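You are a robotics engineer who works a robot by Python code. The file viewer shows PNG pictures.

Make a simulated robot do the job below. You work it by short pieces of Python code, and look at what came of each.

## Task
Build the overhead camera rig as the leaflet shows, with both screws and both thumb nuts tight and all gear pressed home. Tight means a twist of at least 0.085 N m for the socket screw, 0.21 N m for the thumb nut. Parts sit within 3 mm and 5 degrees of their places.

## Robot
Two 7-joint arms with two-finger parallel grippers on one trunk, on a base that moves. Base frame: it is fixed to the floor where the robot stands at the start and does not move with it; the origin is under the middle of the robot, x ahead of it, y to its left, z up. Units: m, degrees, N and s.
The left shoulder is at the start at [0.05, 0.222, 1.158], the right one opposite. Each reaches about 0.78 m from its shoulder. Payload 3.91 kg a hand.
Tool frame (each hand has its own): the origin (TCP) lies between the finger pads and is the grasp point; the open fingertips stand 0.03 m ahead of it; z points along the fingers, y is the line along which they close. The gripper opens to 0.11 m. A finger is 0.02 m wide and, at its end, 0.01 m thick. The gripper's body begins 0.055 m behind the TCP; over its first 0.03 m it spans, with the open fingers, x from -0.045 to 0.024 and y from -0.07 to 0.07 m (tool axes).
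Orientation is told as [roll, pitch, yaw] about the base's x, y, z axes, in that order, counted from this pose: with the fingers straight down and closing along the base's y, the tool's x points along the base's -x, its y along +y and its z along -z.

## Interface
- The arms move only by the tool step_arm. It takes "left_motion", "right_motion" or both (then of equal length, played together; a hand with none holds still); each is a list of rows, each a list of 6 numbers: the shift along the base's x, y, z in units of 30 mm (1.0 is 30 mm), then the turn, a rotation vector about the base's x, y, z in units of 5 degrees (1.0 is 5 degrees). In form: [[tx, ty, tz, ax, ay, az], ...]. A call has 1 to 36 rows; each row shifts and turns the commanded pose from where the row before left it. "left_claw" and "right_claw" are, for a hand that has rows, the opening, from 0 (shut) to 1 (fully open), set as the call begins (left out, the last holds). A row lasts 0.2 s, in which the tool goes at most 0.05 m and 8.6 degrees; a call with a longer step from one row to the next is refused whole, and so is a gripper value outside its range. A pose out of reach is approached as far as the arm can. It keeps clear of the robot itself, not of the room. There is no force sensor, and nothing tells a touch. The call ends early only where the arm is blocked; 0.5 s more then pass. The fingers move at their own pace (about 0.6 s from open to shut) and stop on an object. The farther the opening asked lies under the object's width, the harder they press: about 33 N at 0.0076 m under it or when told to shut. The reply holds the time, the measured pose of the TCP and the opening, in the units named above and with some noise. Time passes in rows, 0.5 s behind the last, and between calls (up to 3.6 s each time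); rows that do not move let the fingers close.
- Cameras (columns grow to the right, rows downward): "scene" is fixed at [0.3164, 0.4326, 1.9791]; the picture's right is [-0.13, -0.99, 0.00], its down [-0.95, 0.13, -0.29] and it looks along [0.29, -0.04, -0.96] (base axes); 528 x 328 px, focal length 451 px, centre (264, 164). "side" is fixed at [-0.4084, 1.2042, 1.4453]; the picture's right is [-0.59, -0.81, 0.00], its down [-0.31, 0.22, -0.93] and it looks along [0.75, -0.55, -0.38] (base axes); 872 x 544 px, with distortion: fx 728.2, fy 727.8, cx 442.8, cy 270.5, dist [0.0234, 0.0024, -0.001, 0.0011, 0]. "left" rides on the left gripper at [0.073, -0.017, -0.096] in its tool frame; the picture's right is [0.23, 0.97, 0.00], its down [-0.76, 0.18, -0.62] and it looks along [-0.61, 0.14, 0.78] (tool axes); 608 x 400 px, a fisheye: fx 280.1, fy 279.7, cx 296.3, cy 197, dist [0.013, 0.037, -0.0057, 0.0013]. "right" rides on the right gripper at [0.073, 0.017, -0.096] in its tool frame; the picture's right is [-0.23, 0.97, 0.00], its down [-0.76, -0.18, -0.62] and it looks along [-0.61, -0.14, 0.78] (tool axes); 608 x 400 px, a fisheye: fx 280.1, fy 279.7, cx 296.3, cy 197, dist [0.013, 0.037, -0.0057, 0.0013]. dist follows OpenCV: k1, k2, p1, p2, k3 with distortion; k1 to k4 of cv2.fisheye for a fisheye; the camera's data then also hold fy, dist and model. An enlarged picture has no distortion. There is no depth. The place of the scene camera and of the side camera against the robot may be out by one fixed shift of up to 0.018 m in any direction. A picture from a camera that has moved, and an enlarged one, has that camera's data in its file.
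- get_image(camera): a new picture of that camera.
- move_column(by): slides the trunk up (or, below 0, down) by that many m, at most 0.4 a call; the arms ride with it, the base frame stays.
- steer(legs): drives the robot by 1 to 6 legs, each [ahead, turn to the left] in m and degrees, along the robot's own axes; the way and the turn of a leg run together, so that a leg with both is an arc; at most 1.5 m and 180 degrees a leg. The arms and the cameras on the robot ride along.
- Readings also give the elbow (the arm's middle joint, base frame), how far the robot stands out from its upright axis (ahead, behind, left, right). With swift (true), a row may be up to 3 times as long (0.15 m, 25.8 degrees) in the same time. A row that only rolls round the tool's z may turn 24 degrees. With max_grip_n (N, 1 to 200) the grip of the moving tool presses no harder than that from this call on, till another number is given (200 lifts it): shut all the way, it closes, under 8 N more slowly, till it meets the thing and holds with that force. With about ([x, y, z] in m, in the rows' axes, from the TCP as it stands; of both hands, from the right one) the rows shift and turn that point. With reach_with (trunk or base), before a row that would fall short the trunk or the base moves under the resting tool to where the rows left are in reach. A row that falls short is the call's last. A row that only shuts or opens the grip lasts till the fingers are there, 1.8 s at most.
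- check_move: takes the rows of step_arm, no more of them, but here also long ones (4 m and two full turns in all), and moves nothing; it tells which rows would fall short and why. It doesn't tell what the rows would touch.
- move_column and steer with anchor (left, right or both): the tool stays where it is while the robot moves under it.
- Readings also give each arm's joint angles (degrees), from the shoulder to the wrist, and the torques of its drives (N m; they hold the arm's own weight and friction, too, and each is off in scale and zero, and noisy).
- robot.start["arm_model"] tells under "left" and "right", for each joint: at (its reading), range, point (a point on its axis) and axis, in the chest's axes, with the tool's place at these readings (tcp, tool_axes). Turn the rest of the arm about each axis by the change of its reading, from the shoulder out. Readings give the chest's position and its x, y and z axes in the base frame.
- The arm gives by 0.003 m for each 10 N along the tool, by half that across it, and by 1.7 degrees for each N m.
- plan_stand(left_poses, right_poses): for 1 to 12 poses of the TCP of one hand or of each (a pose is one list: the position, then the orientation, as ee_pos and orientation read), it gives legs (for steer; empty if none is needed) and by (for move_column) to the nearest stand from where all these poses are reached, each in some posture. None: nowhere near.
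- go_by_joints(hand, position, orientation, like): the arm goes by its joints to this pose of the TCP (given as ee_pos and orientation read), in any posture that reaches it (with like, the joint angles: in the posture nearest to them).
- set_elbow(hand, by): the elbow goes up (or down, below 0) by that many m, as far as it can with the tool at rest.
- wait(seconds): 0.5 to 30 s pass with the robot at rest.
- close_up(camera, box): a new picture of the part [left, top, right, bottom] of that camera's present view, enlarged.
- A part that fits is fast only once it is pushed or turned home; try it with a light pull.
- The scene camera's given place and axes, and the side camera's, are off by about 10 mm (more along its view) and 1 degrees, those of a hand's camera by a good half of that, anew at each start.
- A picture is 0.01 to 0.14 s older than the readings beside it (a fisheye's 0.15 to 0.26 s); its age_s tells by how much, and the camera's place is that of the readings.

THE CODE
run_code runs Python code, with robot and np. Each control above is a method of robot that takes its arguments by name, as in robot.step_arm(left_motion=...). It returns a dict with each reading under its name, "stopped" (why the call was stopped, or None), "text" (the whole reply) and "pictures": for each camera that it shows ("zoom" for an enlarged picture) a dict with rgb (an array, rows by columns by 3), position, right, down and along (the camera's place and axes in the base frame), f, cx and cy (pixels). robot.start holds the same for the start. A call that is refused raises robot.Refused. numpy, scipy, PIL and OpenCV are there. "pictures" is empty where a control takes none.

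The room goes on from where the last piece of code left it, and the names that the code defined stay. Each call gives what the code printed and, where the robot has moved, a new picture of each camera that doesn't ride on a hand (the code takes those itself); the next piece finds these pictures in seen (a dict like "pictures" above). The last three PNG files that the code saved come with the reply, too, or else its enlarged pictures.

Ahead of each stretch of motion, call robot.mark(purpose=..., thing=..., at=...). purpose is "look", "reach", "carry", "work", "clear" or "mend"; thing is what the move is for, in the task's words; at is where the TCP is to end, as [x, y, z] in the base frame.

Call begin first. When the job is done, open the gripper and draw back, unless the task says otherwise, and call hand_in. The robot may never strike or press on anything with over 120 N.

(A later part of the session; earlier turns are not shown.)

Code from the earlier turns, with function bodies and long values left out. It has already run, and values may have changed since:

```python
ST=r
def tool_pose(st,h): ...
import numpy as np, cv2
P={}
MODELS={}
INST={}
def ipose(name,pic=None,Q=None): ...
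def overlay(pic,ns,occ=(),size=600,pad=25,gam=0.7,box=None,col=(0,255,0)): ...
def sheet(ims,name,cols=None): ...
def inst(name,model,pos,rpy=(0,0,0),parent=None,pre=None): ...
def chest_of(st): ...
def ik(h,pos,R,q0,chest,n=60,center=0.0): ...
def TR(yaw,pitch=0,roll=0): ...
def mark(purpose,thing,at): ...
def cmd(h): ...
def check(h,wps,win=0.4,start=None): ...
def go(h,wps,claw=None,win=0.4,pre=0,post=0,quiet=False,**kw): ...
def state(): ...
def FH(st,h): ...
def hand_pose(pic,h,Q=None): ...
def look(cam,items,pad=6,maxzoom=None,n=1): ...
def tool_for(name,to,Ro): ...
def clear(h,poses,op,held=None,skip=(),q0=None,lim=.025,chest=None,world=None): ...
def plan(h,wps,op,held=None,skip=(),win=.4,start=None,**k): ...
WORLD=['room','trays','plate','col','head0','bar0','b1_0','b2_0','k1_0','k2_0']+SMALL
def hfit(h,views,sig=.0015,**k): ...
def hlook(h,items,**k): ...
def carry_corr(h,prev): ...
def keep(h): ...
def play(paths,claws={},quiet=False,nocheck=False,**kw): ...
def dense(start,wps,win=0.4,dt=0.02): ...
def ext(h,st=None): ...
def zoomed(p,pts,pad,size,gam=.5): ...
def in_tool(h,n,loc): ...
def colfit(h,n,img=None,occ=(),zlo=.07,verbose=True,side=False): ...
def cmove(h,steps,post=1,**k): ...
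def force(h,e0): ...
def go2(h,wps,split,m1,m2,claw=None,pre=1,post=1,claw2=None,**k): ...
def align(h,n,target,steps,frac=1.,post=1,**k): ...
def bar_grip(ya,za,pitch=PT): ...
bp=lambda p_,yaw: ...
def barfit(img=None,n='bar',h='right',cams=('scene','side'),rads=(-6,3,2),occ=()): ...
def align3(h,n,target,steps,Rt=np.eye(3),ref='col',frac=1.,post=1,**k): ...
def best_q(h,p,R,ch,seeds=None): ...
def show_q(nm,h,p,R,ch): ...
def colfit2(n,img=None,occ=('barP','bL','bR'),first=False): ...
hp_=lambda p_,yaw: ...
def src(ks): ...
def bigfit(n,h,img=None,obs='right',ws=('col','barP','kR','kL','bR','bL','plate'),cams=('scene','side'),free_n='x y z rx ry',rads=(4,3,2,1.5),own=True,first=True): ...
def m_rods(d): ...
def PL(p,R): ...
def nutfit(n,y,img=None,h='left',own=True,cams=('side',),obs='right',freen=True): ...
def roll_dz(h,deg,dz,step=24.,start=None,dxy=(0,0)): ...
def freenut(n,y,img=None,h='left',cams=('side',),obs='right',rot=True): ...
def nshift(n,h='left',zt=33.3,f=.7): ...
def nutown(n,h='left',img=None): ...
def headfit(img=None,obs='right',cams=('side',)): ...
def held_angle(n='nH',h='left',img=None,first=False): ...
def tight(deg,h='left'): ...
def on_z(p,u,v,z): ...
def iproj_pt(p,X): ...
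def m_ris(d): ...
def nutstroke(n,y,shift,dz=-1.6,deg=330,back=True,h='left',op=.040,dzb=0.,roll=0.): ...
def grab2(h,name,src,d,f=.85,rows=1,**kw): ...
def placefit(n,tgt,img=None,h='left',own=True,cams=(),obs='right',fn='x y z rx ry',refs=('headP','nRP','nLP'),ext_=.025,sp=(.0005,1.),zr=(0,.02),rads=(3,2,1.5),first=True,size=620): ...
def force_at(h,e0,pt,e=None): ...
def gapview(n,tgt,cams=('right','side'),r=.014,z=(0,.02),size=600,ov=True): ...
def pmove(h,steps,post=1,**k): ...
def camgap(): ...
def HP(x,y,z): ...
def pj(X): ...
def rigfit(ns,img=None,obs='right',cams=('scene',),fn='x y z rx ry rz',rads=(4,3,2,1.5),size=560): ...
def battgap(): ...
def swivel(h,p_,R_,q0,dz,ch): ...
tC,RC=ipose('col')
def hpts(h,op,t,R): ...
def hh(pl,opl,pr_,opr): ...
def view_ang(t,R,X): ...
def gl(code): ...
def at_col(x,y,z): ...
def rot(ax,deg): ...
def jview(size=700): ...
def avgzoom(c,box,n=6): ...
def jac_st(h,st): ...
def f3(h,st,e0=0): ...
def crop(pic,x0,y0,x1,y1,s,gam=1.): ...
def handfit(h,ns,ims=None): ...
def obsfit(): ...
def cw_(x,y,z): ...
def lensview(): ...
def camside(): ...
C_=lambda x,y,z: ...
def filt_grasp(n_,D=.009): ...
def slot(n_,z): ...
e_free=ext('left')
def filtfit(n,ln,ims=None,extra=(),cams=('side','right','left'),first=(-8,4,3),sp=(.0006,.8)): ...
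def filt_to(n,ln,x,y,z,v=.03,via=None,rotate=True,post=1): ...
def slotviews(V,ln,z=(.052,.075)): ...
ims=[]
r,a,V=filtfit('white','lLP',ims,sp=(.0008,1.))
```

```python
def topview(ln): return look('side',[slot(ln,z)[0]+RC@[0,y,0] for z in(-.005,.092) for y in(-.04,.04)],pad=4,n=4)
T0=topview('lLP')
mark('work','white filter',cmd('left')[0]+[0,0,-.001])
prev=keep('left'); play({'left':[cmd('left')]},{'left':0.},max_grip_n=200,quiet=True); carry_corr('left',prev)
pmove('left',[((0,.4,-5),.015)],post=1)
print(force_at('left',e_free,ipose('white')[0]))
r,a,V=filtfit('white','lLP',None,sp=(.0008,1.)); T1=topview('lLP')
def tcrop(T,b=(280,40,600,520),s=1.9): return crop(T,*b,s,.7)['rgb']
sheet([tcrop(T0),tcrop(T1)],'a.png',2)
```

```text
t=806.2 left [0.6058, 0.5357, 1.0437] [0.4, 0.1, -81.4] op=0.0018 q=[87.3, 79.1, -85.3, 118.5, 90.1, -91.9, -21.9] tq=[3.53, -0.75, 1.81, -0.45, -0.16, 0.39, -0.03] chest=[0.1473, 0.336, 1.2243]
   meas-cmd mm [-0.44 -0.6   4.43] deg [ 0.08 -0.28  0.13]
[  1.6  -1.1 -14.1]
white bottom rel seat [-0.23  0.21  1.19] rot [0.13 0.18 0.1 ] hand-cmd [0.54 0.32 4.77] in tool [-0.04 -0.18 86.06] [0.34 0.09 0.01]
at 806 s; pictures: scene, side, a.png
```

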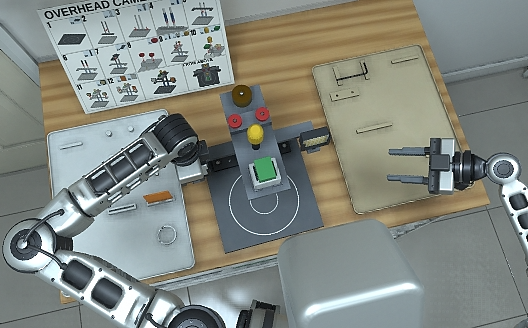

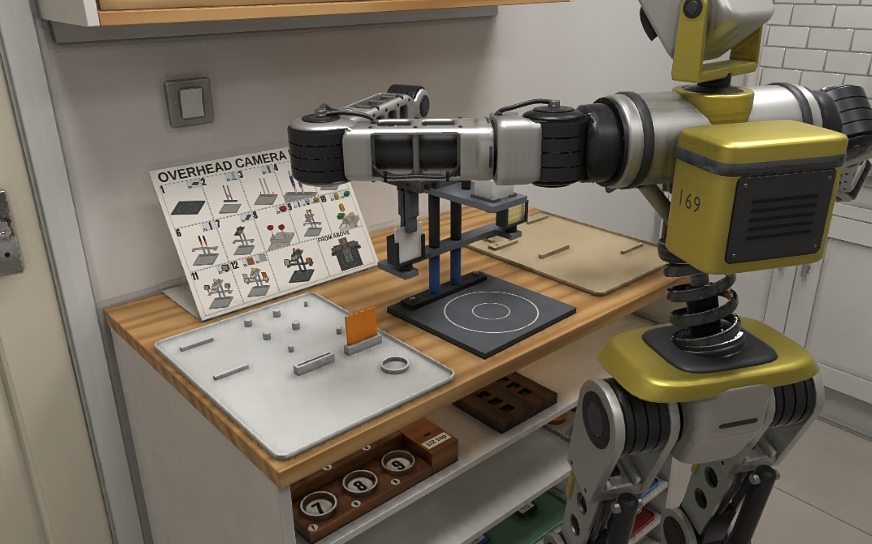

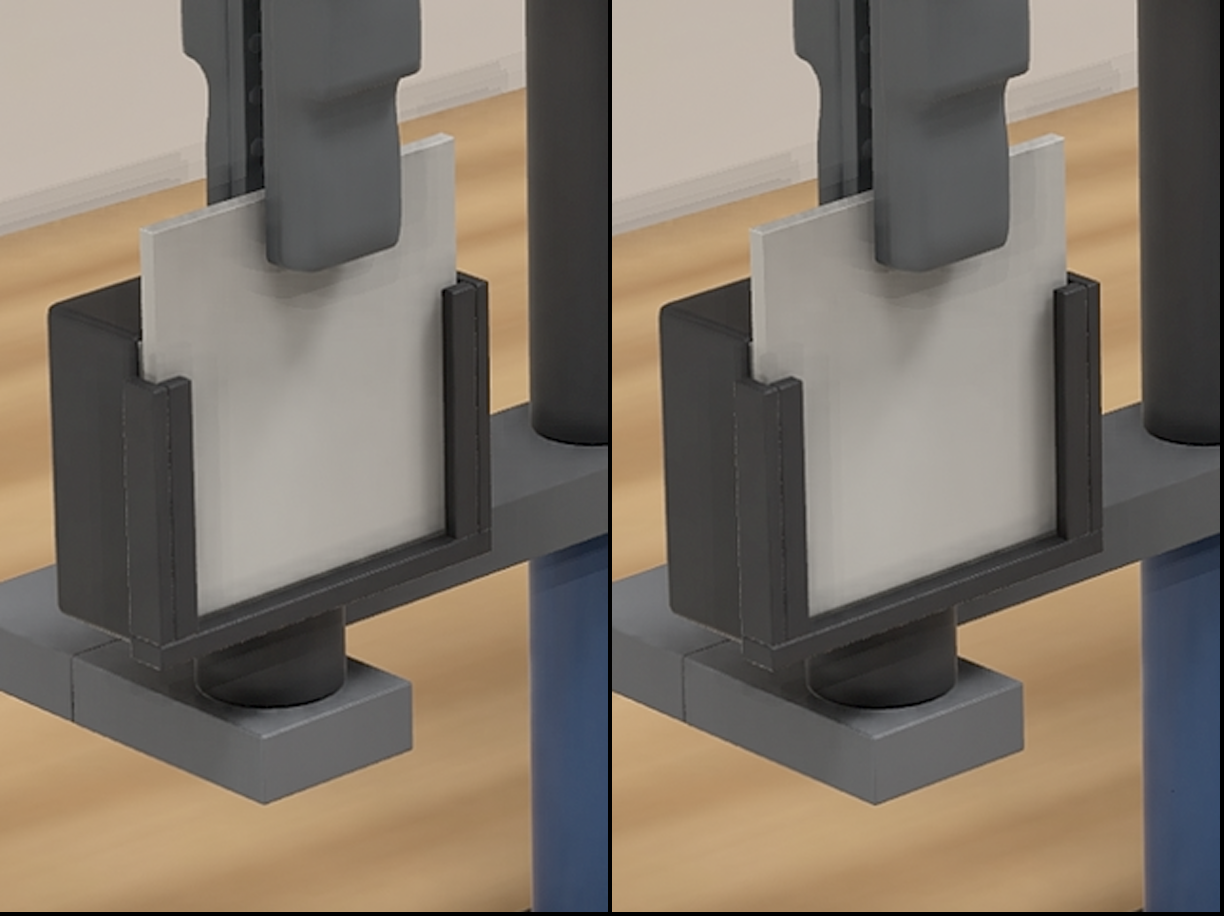

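```python
pmove('left',[((0,-.4,5.3),.015)],post=0,quiet=True)
prev=keep('left'); play({'left':[cmd('left')]},{'left':0.},max_grip_n=2,quiet=True); carry_corr('left',prev)
print(ST['left_opening'],force_at('left',e_free,ipose('white')[0]))
pmove('left',[((0,0,5),.015)],post=1)
print(force_at('left',e_free,ipose('white')[0]))
T2=topview('lLP'); sheet([tcrop(T1),tcrop(T2)],'a.png',2)
```

```text
0.0027 [ 0.4 -1.  -3.6]
t=809.1 left [0.6055, 0.5344, 1.0479] [0.2, -0.2, -81.4] op=0.0027 q=[87.5, 79.0, -84.6, 118.3, 90.8, -92.5, -22.0] tq=[7.93, -0.61, 5.27, -0.41, 0.01, 0.07, -0.05] chest=[0.1477, 0.335, 1.2243]
   meas-cmd mm [-0.8  -1.5  -1.67] deg [-0.24 -0.13  0.13]
[ 0.5 -0.3 -0.3]
at 809 s; pictures: scene, side, a.png
```

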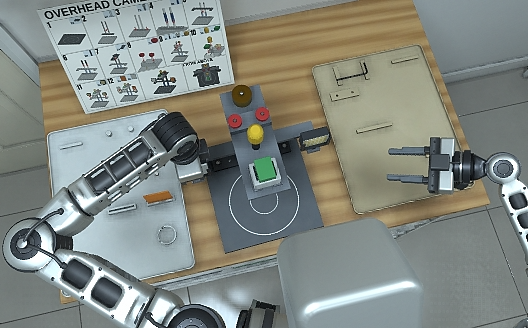

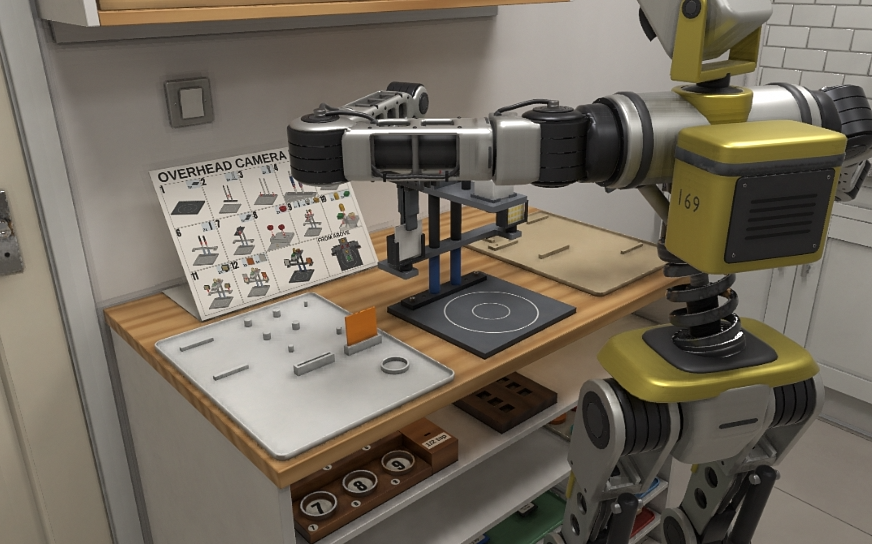

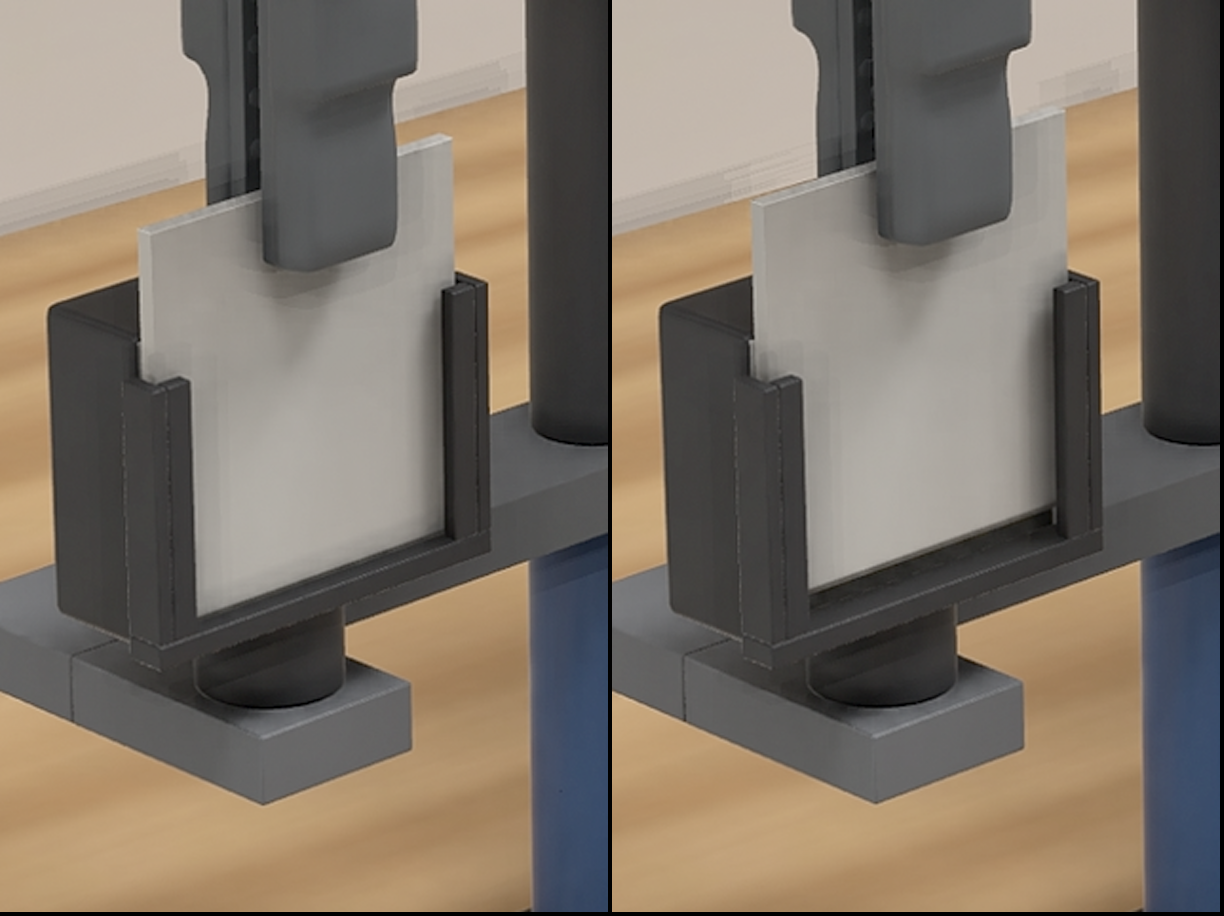

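```python
tc,Rc=cmd('left'); C_=lambda x,y,z: tc+RC@np.array([x,y,z])*1e-3
mark('work','white filter',C_(-2,0,4.5))
play({'left':[(C_(0,0,-1.2),Rc),(C_(0,0,-2.4),Rc)]},{},quiet=True)
play({'left':[cmd('left')]},{'left':.012},quiet=True); print(ST['left_opening']); assert ST['left_opening']>.009
go('left',[(C_(-1.5,0,9.5),Rc,.05)],quiet=True)
T3=topview('lLP'); sheet([tcrop(T1),tcrop(T3)],'a.png',2)
inst('whiteP','filt',(-.00907,0,.01972+.0012),parent='lLP')
if 'whiteP' not in WORLD: WORLD.append('whiteP')
ims=[]; handfit('left',['lLP','whiteP'],ims); print(np.round(in_tool('left','whiteP',[0,0,P['filt:H']]),2))
```

```text
0.0117
hand-cmd [ 0.22 -0.37 -3.29]
[ 0.99  2.13 32.87]
at 812 s; pictures: scene, side, a.png
```

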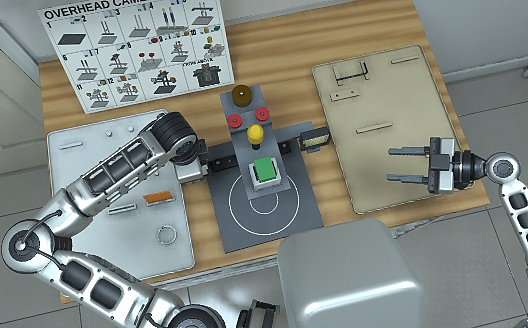

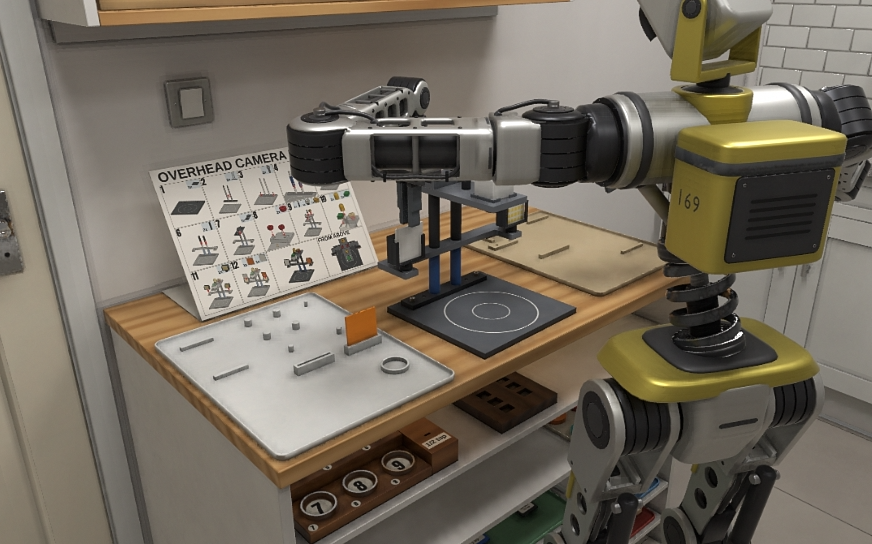

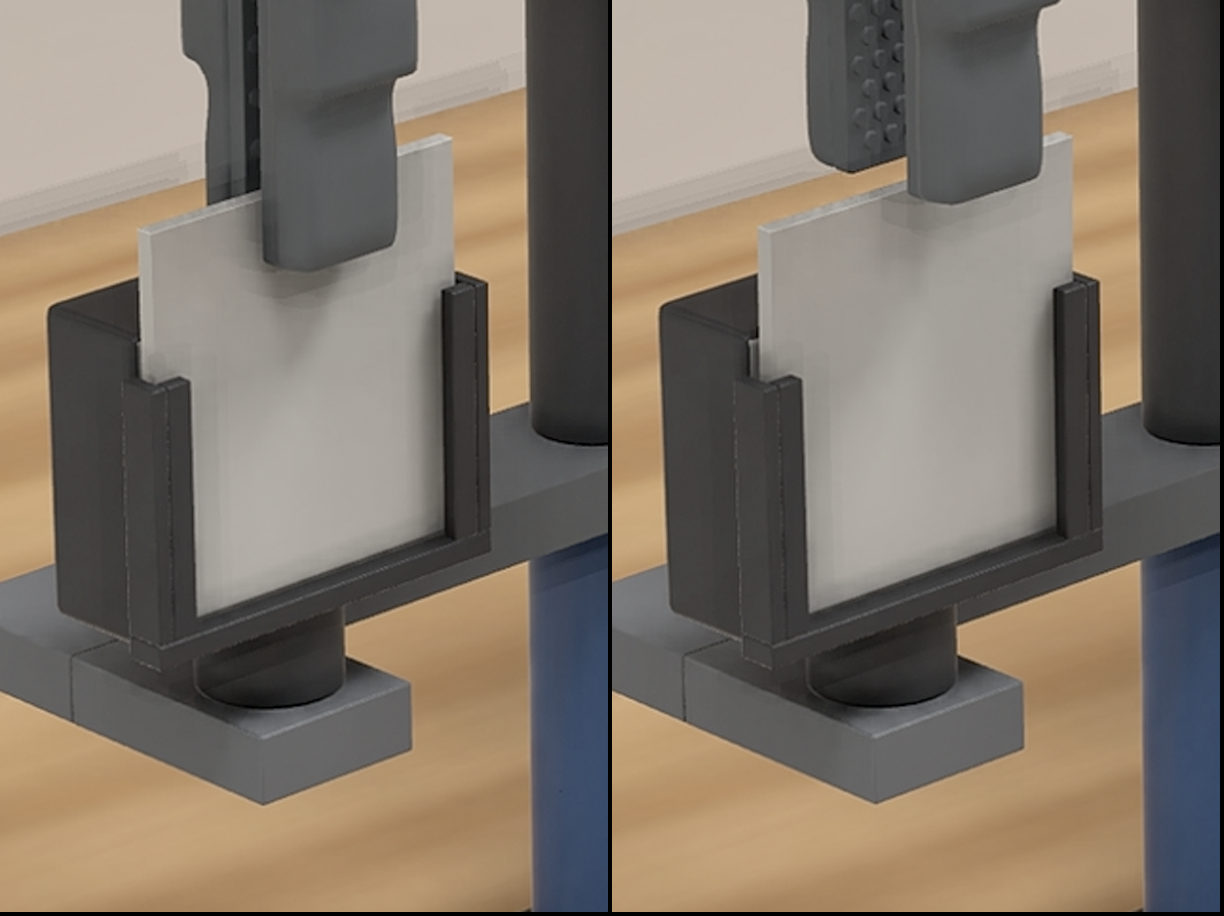

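```python
mark('work','white filter',cmd('left')[0]+[0,0,-.005])
play({'left':[cmd('left')]},{'left':0.},max_grip_n=200,quiet=True); print(ST['left_opening']); assert ST['left_opening']<.001
pmove('left',[((-.3,.6,-4.5),.02),((-.5,1.1,-11.5),.018)],post=1)
print(force_at('left',e_free,ipose('whiteP')[0]))
T4=topview('lLP'); sheet([tcrop(T3),tcrop(T4)],'a.png',2)
tc,Rc=cmd('left'); C_=lambda x,y,z: tc+RC@np.array([x,y,z])*1e-3
# the filter models now end 4 mm higher
t_,R_=ipose('orange0'); print(t_)
for k_,v_ in zip('xyz',t_+R_[:,2]*(.069-P['filt:H'])): P['orange0.'+k_]=float(v_)
def filt_grasp(n_,D=.010):
    t_,R_=ipose(n_); yw=np.degrees(np.arctan2(R_[1,0],R_[0,0])); Rz_=rot([0,0,1],yw); top=t_+R_[:,2]*P['filt:H']
    return top+Rz_@[-.003,0,-D+.030],TR(yw-90,0)
gO,RO=filt_grasp('orange0'); print(np.round(gO,4))
wO=[(C_(.2,-.5,9),Rc,.03),(C_(0,0,32),Rc,.1),(gO+[.004,-.035,.158],RO,.2),(gO+[0,.008,.11],RO,.2),(gO+[0,.002,.028],RO,.14)]
plan('left',wO,.022,lim=.04); print([np.round(t,3).tolist() for t,_ in dense((tc,Rc),wO)])
ps=dense((tc,Rc),wO); clear('left',ps[3:]+[(gO,RO)],.022,lim=.04)
```

```text
0.0002
t=813.8 left [0.6022, 0.5344, 1.0541] [1.0, -0.3, -81.2] op=0.0002 q=[87.6, 79.6, -83.6, 119.2, 90.8, -93.1, -21.5] tq=[1.07, -1.57, 0.11, -0.17, 0.29, 0.46, -0.09] chest=[0.1459, 0.3352, 1.224]
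   meas-cmd mm [-1.96 -2.3   6.53] deg [-0.22 -0.93  0.33]
[  0.6  -1.9 -20. ]
[0.5909 0.6478 0.8225]
[0.592  0.648  0.9113]
12 rows; ik err 0.0000; q min [ 77.  79. -97. 113.  83. -97. -46.] max [ 90.  97. -82. 118.  94. -72. -23.] end [ 77.  94. -97. 113.  83. -72. -45.] elbow [0.369 0.808 1.223]
   near: finger-whiteP 6.5@0, finger-lLP 14.3@0, finger-orange0 19.3@11, box-lLP 33.5@11, box-whiteP 37.2@11
[[0.604, 0.537, 1.049], [0.604, 0.536, 1.053], [0.604, 0.537, 1.064], [0.603, 0.547, 1.074], [0.6, 0.575, 1.074], [0.597, 0.608, 1.064], [0.594, 0.635, 1.044], [0.592, 0.651, 1.017], [0.592, 0.654, 0.991], [0.592, 0.652, 0.965], [0.592, 0.65, 0.946], [0.592, 0.65, 0.939]]
10 rows; ik err 0.0000; q min [  75.   81. -100.  111.   81.  -97.  -46.] max [ 90.  97. -82. 118.  94. -67. -25.] end [  75.   92. -100.  111.   81.  -67.  -44.] elbow [0.379 0.804 1.219]
   near: finger-orange0 6.6@9, finger-whiteP 22.1@0, box-lLP 31.6@9, box-whiteP 35.2@9, finger-lLP 39.2@0
at 814 s; pictures: scene, side, a.png
```

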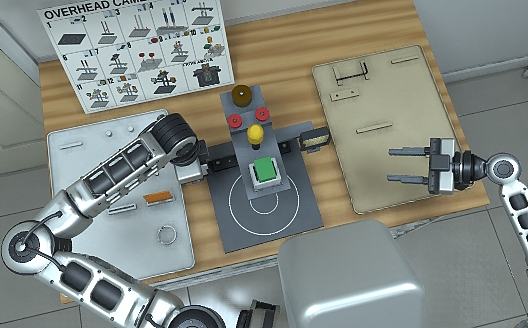

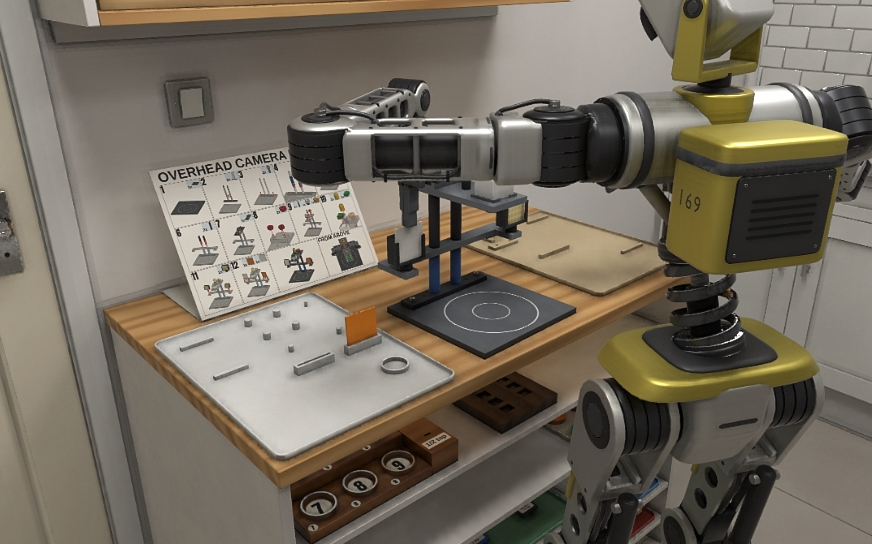

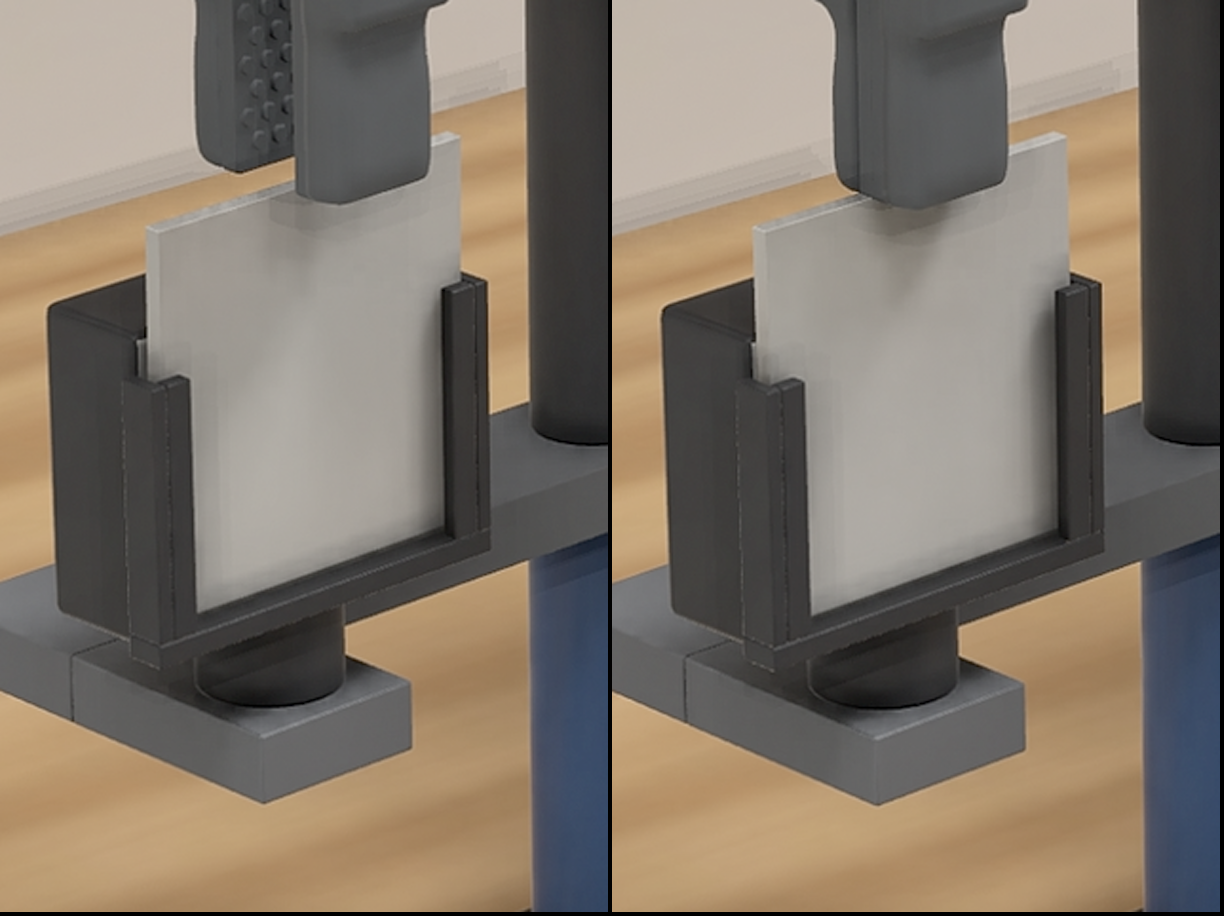

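```python
mark('clear','white filter',wO[1][0]); play({'left':ps[:3]},{},quiet=True)
mark('reach','orange filter',wO[-1][0]); play({'left':ps[3:]+ps[-1:]*2},{'left':.022})
occ=[x for x in WORLD if x not in('room','trays')]
MODELS['filtT']=lambda m:[('box',-m.t,m.t,-m.W,m.W,.012,m.H,'tv')]
for k_ in 't W H'.split(): P['filtT:'+k_]=P['filt:'+k_]
INST['orange0']['model']='filtT'
S=state(); p_=hlook('left',['orange0'],pad=14,n=3); ps_=look('side',['orange0',gO+[0,0,.02]],pad=8,n=2)
hfit('left',[(p_,['orange0'])],rads=(-9,4,3,2),occ=occ,verbose=False)
print(np.round(in_tool('left','orange0',[0,0,P['filt:H']]),2),np.round(in_tool('left','orange0',[0,0,.012]),2))
T5=topview('lLP')
sheet([overlay(p_,['orange0'],size=700),overlay(ps_,['orange0'],size=600),tcrop(T5,s=1.45)],'a.png',3)
```

```text
t=817.2 left [0.5902, 0.6476, 0.9391] [0.0, -0.2, -83.9] op=0.0221 q=[73.1, 93.9, -94.6, 113.0, 82.4, -69.7, -43.6] tq=[5.11, 2.19, 5.13, 0.67, 0.06, -0.09, -0.02] chest=[0.1484, 0.336, 1.2303]
   meas-cmd mm [-1.83 -2.35 -0.23] deg [-0.2  -0.02  0.18]
hand-cmd [ 0.17 -0.16 -1.33]
[-1.71  2.59 46.67] [-1.58 -0.6  99.5 ]
at 817 s; pictures: scene, side, a.png
```

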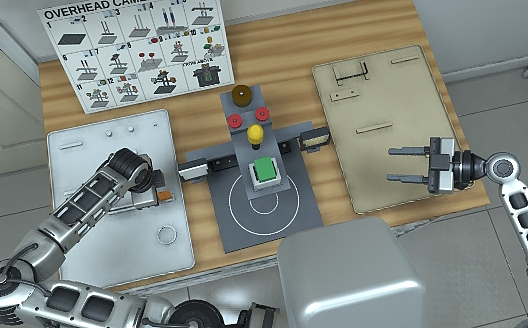

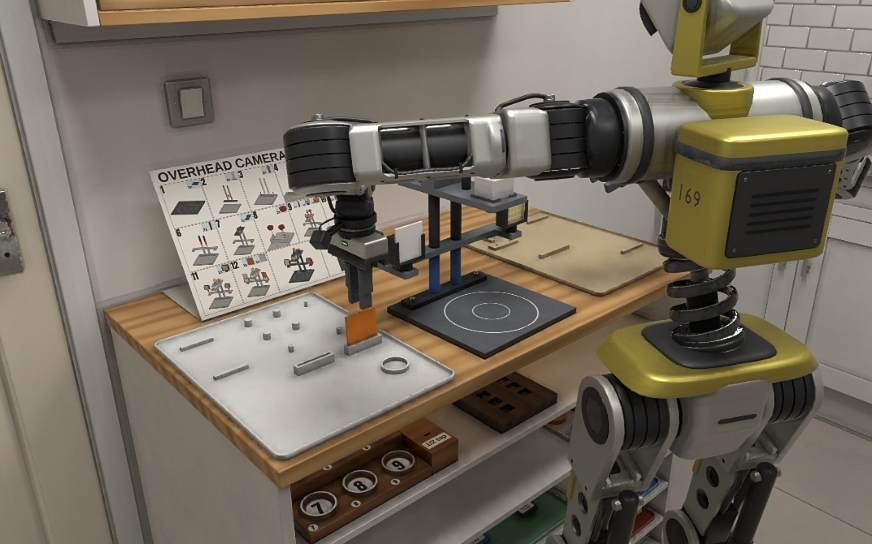

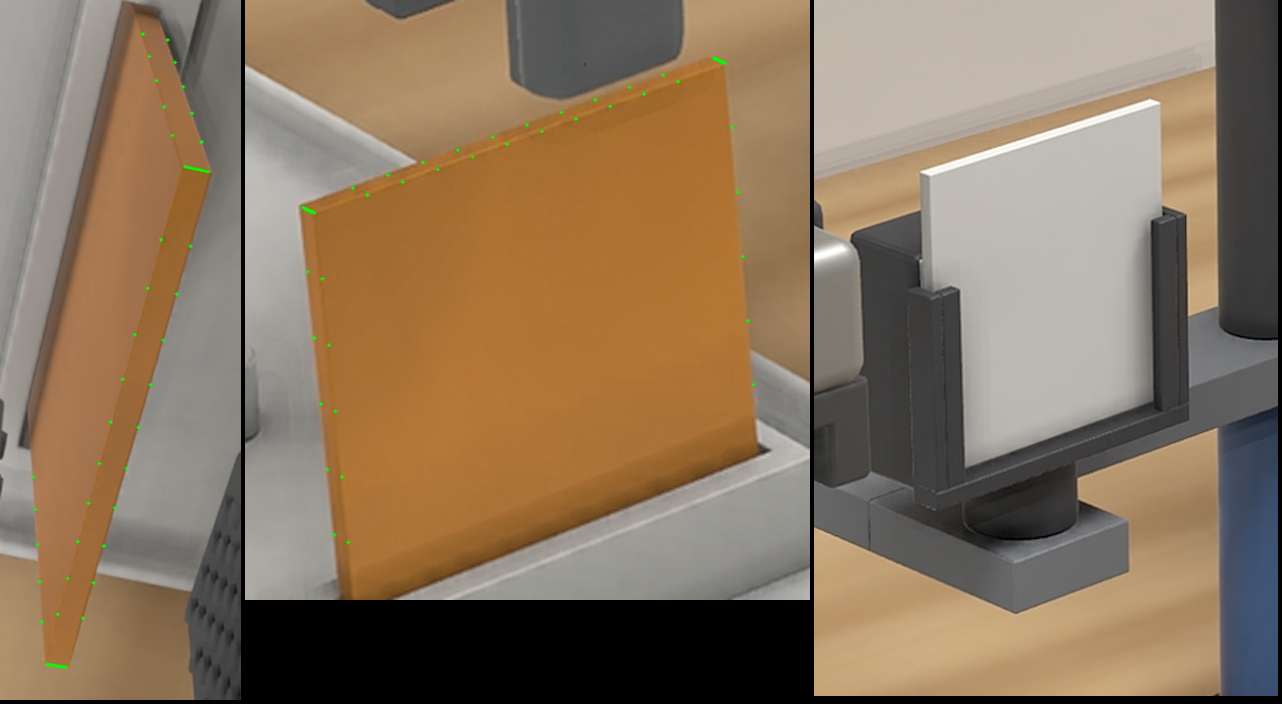

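```python
tc,Rc=cmd('left'); tg=tc+Rc@np.array([-.8,-.4,26.3])*1e-3
mark('reach','orange filter',tg); go('left',[(tg,Rc,.07)],post=1)
S=state(); p_=hlook('left',['orange0'],pad=14,n=3)
hfit('left',[(p_,['orange0'])],rads=(-9,4,3,2),occ=occ,verbose=False)
d=in_tool('left','orange0',[0,0,P['filt:H']]); d0=in_tool('left','orange0',[0,0,.012]); print(np.round(d,2),np.round(d0,2))
sheet([overlay(p_,['orange0'],size=700)],'a.png',1)
```

```text
t=818.6 left [0.59, 0.6479, 0.9111] [0.0, -0.2, -83.9] op=0.0221 q=[70.2, 91.9, -96.8, 111.1, 80.5, -64.9, -42.7] tq=[4.68, 3.38, 4.58, 0.6, 0.0, 0.07, -0.03] chest=[0.1484, 0.336, 1.2303]
   meas-cmd mm [-1.72 -1.22 -1.93] deg [-0.2  -0.02  0.18]
hand-cmd [-0.87  0.   -1.88]
[-1.22  4.02 19.83] [-1.03  0.76 72.65]
at 819 s; pictures: scene, side, a.png
```

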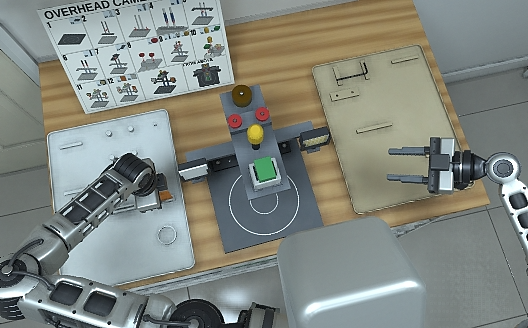

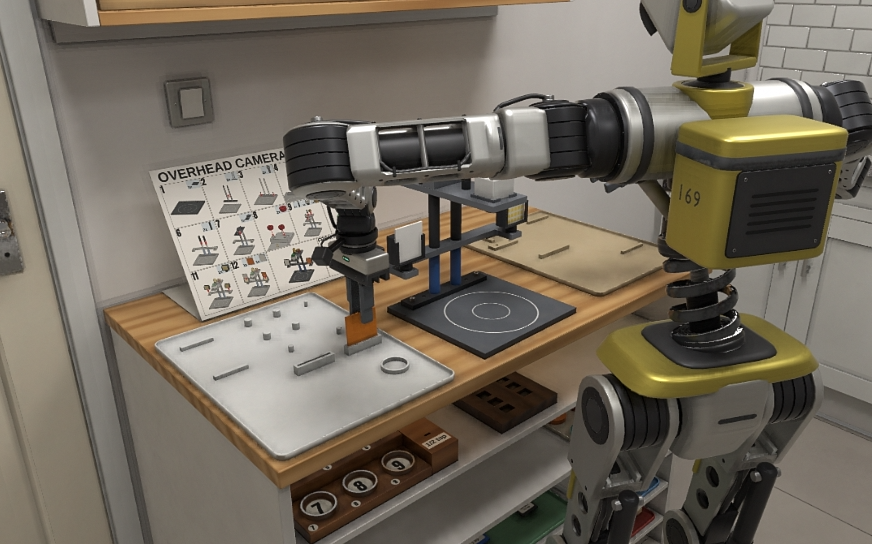

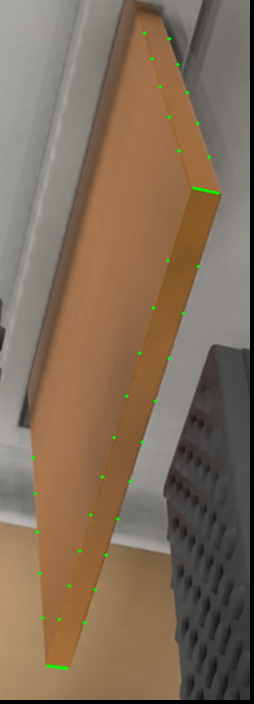

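```python
mark('reach','orange filter',cmd('left')[0])
prev=keep('left'); play({'left':[cmd('left')]},{'left':0.},quiet=True); carry_corr('left',prev); print(ST['left_opening'],np.round(f3('left',ST),1))
inst('orange','filt',(d[0]*1e-3,.0002,d[2]*1e-3+P['filt:H']),(0,0,0),parent='left',pre=TR(-90,0).T); WORLD.remove('orange0')
tc,Rc=cmd('left'); th,Rh=hand_pose(None,'left')
tt,Rt=tool_for('orange',*slot('lRP',.0619+.012)); Rtc=Rt@Rh.T@Rc; ttc=tt-np.array([-.0008,-.0008,-.002])
print(np.round((ttc-tC)@RC*1000,1))
Rm=rot([0,1,0],-12)@rot([1,0,0],-15)@Rtc; Rm2=rot([0,1,0],-6)@rot([1,0,0],-7)@Rtc
wF=[(tc+[0,0,.032],Rc,.07),(tc+[.002,.004,.19],Rtc,.24),(cw_(-75,185,352),Rm2,.25),(cw_(-116,80,405),Rm,.25),(cw_(-116,-55,405),Rm,.25),(cw_(-80,-140,360),Rm2,.22),(ttc+[0,0,.035],Rtc,.18),(ttc,Rtc,.09)]
plan('left',wF,.003,held='orange',lim=.04); check('left',wF); ps=dense((tc,Rc),wF); print([np.round((t-tC)@RC*1000).astype(int).tolist() for t,_ in ps])
q,e,er,pts=ik('left',ttc,Rtc,np.array([92,24,-82,88,85,-100,0.]),chest_of(ST),n=200)
for z_ in(0,-.055):
  for ze in(1.20,1.23,1.26):
    q,e,er,pts=ik('left',ttc+[0,0,z_],Rtc,q,chest_of(ST),n=200); clear('left',[(ttc+[0,0,z_],Rtc)],.012,q0=swivel('left',ttc+[0,0,z_],Rtc,q,ze-pts[3][2],chest_of(ST)),lim=.045)
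print(hh((ttc,Rtc),.012,cmd('right'),.046),hh((ttc-[0,0,.055],Rtc),.012,cmd('right'),.046))
```

```text
0.0018 [-1.6  0.3 -0.1]
[ -54.9 -141.1  267.7]
22 rows; ik err 0.0000; q min [  71.   24.  -96.   80.   81. -106.  -45.] max [103.  98. -62. 123. 109. -66.   7.] end [ 92.  24. -83.  81.  91. -99.  -4.] elbow [0.57  0.528 1.245]
   near: held-trays -6.4@0, held-lRP 8.3@21, held-room 15.4@0, held-battP 27.0@13, held-windP 30.9@12, box-lLP 32.8@0, box-whiteP 36.4@0, held-micP 37.6@13, held-whiteP 37.8@6
22 rows; every row is in reach
    0 [ 71.  92. -96. 111.  81. -66. -43.] err 0.0000 elbow [0.38  0.805 1.226]
    4 [ 80.  98. -84. 116.  90. -86. -45.] err 0.0000 elbow [0.356 0.814 1.236]
    8 [  95.   89.  -67.  120.  105. -106.  -28.] err 0.0000 elbow [0.397 0.798 1.24 ]
    12 [ 102.   60.  -64.  121.  106. -102.    1.] err 0.0000 elbow [0.505 0.708 1.274]
    16 [ 100.   29.  -76.   93.   95. -101.    3.] err 0.0000 elbow [0.564 0.557 1.283]
    20 [ 93.  24. -82.  81.  91. -99.  -4.] err 0.0000 elbow [0.569 0.527 1.247]
    21 [ 92.  24. -83.  81.  91. -99.  -4.] err 0.0000 elbow [0.57  0.528 1.245]
[[-55, 258, 86], [-55, 258, 97], [-55, 258, 114], [-54, 259, 148], [-54, 260, 194], [-53, 260, 241], [-57, 248, 282], [-65, 220, 316], [-75, 187, 346], [-89, 150, 370], [-104, 110, 389], [-114, 68, 402], [-116, 24, 405], [-116, -22, 405], [-110, -63, 397], [-97, -100, 381], [-83, -128, 361], [-69, -140, 334], [-58, -141, 306], [-55, -141, 285], [-55, -141, 272], [-55, -141, 268]]
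1 rows; ik err 0.0000; q min [  82.   21.  -67.   81.   80. -109.   -5.] max [  82.   21.  -67.   81.   80. -109.   -5.] end [  82.   21.  -67.   81.   80. -109.   -5.] elbow [0.568 0.516 1.2  ]
   near: fore-windP 35.7@0
1 rows; ik err 0.0000; q min [  89.   23.  -77.   81.   88. -102.   -4.] max [  89.   23.  -77.   81.   88. -102.   -4.] end [  89.   23.  -77.   81.   88. -102.   -4.] elbow [0.57  0.525 1.23 ]
   near: 
1 rows; ik err 0.0000; q min [ 96.  24. -88.  81.  95. -95.  -4.] max [ 96.  24. -88.  81.  95. -95.  -4.] end [ 96.  24. -88.  81.  95. -95.  -4.] elbow [0.568 0.53  1.26 ]
   near: 
1 rows; ik err 0.0000; q min [ 83.  24. -79.  82.  83. -97.  -5.] max [ 83.  24. -79.  82.  83. -97.  -5.] end [ 83.  24. -79.  82.  83. -97.  -5.] elbow [0.568 0.529 1.2  ]
   near: finger-lRP 8.1@0, fore-windP 17.2@0, cam-windP 22.9@0, cam-micP 29.5@0, fore-micP 29.8@0, cam-battP 36.8@0, cam-camP 43.8@0
1 rows; ik err 0.0000; q min [ 90.  25. -89.  82.  90. -91.  -4.] max [ 90.  25. -89.  82.  90. -91.  -4.] end [ 90.  25. -89.  82.  90. -91.  -4.] elbow [0.57  0.531 1.23 ]
   near: finger-lRP 8.1@0, cam-windP 22.9@0, cam-micP 29.5@0, fore-windP 32.9@0, cam-battP 36.8@0, cam-camP 43.8@0
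1 rows; ik err 0.0000; q min [  97.   24. -100.   82.   97.  -84.   -5.] max [  97.   24. -100.   82.   97.  -84.   -5.] end [  97.   24. -100.   82.   97.  -84.   -5.] elbow [0.568 0.53  1.26 ]
   near: finger-lRP 8.1@0, cam-windP 22.9@0, cam-micP 29.5@0, cam-battP 36.8@0, cam-camP 43.8@0
142.4198787429945 119.89307137759616
at 819 s; pictures: scene, side
```

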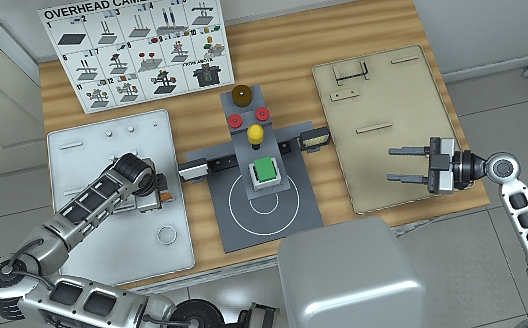

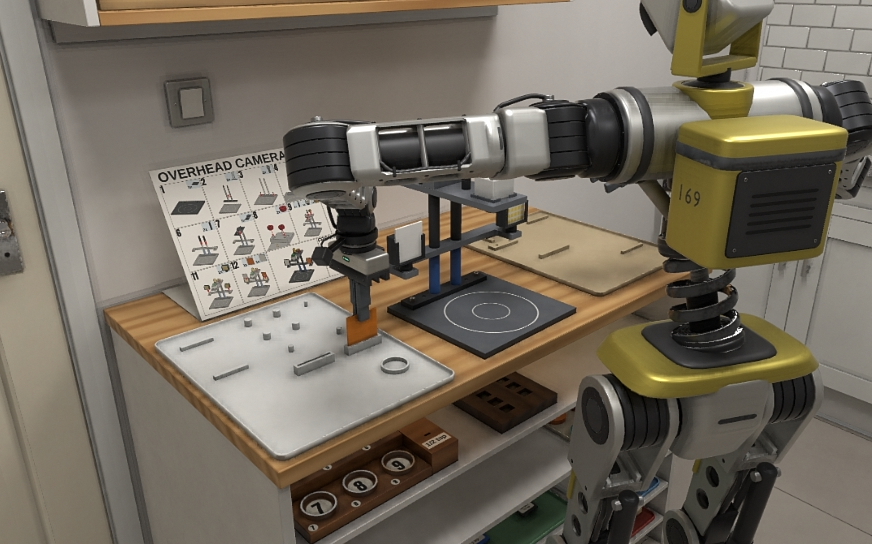

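```python
mark('carry','orange filter',ttc); go('left',wF,post=2); print(ST['left_elbow'])
e_free=ext('left')
ims=[]; r,a,V=filtfit('orange','lRP',ims,sp=(.001,1.),cams=('side','right','left')); sheet(ims,'a.png',3); slotviews(V,'lRP',(.055,.085))
clear('left',[(cmd('left')[0]+[0,0,-z],cmd('left')[1]) for z in np.arange(0,.056,.011)],.012,q0=np.array(ST['left_joint angles']),lim=.04)
```

```text
t=824.1 left [0.6491, 0.2534, 1.0957] [0.2, -0.1, -81.8] op=0.0018 q=[94.3, 24.0, -85.5, 81.7, 92.9, -96.6, -3.9] tq=[14.71, 0.03, 5.62, -0.33, 0.09, -0.08, -0.06] chest=[0.1477, 0.3364, 1.228]
   meas-cmd mm [-0.02 -0.58 -2.56] deg [-0.02 -0.48  0.16]
[0.568, 0.5293, 1.2514]
orange bottom rel seat [ 1.71  1.75 54.02] rot [ 0.1 -0.5  0.1] hand-cmd [-0.01  0.92 -1.98] in tool [-0.93  0.37 84.95] [-0.16  0.19 -0.12]
6 rows; ik err 0.0000; q min [ 89.  24. -88.  81.  89. -97.  -5.] max [ 95.  24. -85.  82.  93. -92.  -4.] end [ 89.  24. -88.  82.  89. -92.  -4.] elbow [0.569 0.531 1.226]
   near: finger-lRP 8.1@5, cam-windP 22.9@5, cam-micP 29.5@5, fore-windP 30.6@5, cam-battP 36.8@5
at 824 s; pictures: scene, side, a.png, b.png
```

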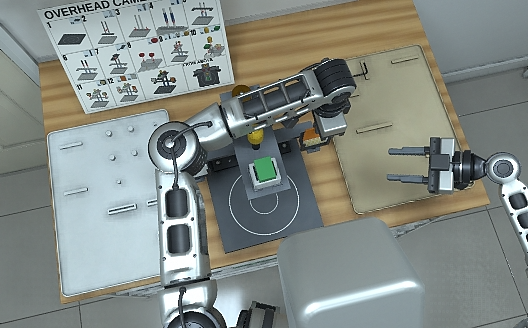

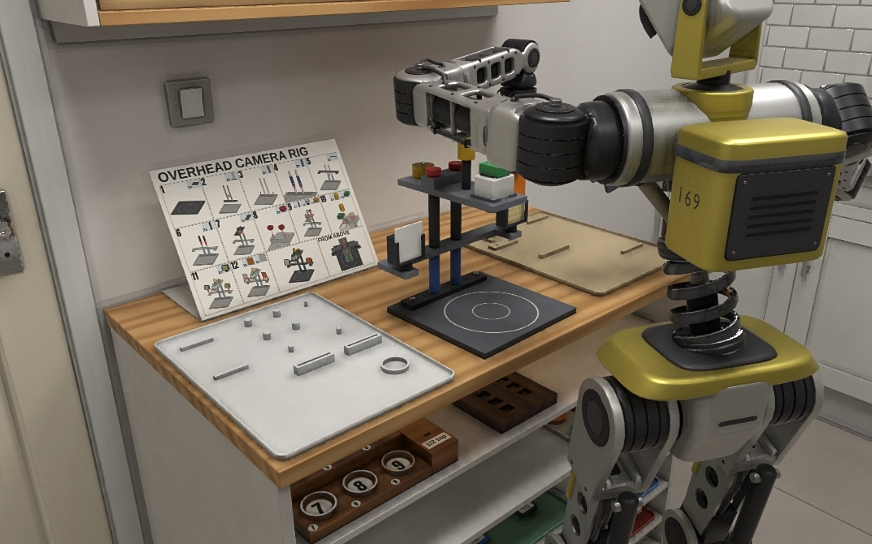

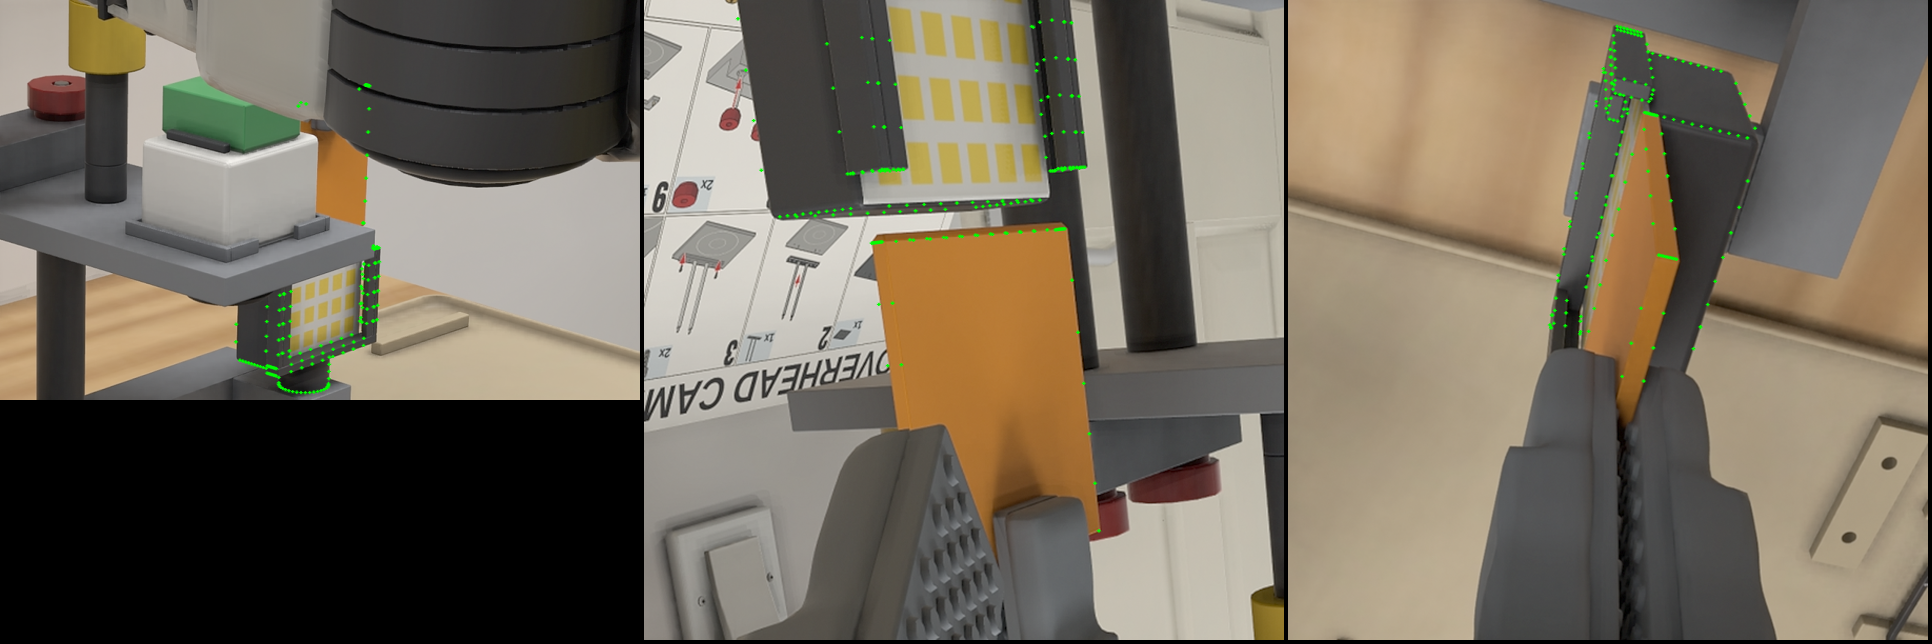

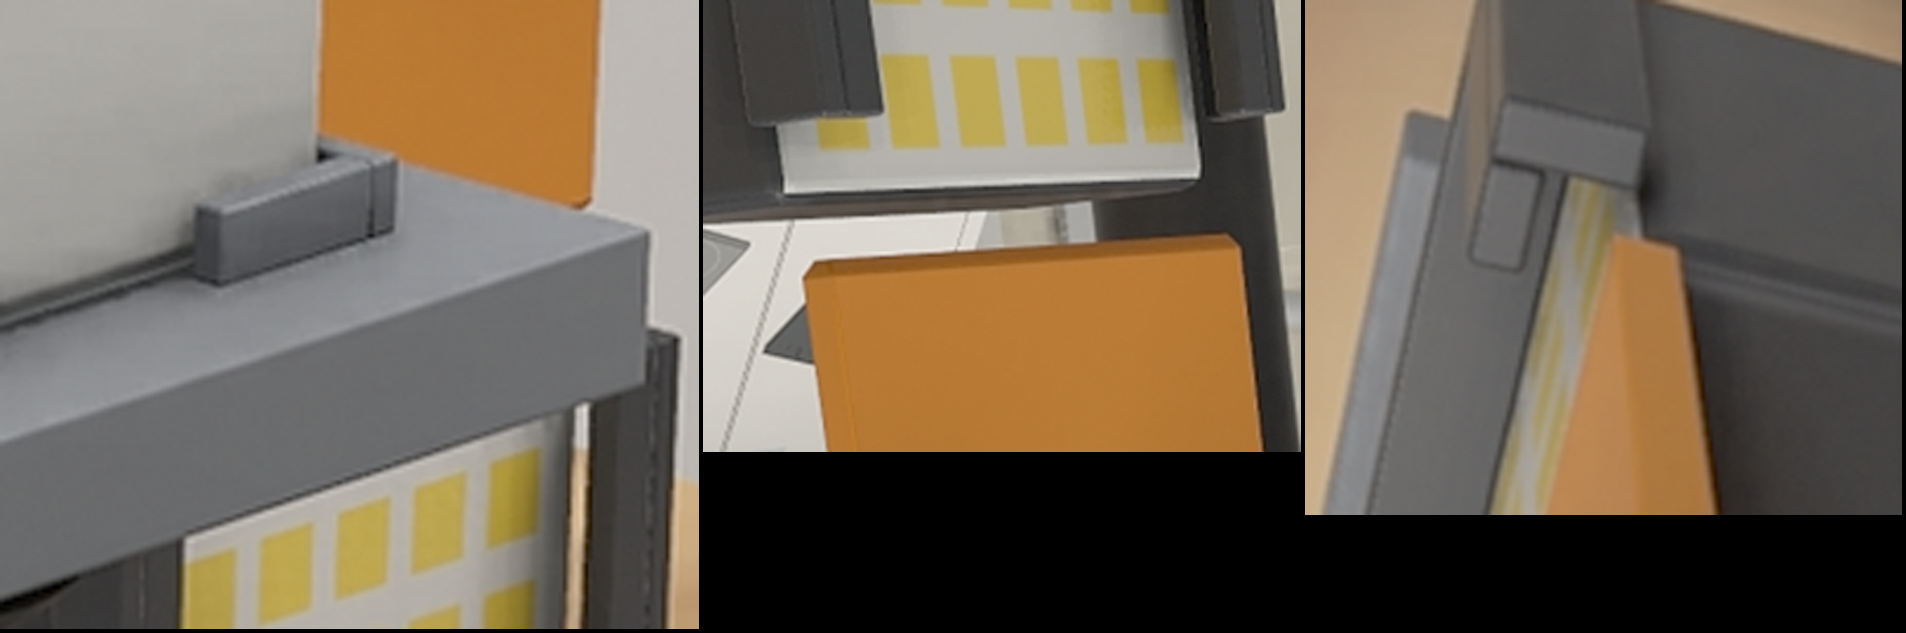

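```python
mark('carry','orange filter',cmd('left')[0]+[0,0,-.052])
filt_to('orange','lRP',-.6,1.0,46.3,via=53.3,v=.02)
print(force_at('left',e_free,ipose('orange')[0]),ST['left_elbow'])
ims=[]; r,a,V=filtfit('orange','lRP',ims,sp=(.0004,.4)); sheet(ims,'a.png',3); slotviews(V,'lRP')
```

```text
t=825.4 left [0.648, 0.2519, 1.0878] [-0.3, 0.1, -81.7] op=0.0018 q=[93.5, 23.8, -85.7, 81.6, 92.7, -96.2, -3.8] tq=[14.27, -0.3, 5.27, -0.23, 0.05, 0.05, -0.03] chest=[0.1477, 0.3364, 1.228]
   meas-cmd mm [ 0.36 -1.22 -2.75] deg [ 0.27 -0.44  0.36]
[ 0.2 -0.5 -1.4] [0.5682, 0.5277, 1.2453]
orange bottom rel seat [-0.76  0.72 46.77] rot [ 0.32 -0.08 -0.06] hand-cmd [-0.15  0.13 -1.53] in tool [-0.95  0.31 84.92] [-0.13  0.16  0.01]
at 825 s; pictures: scene, side, a.png, b.png
```

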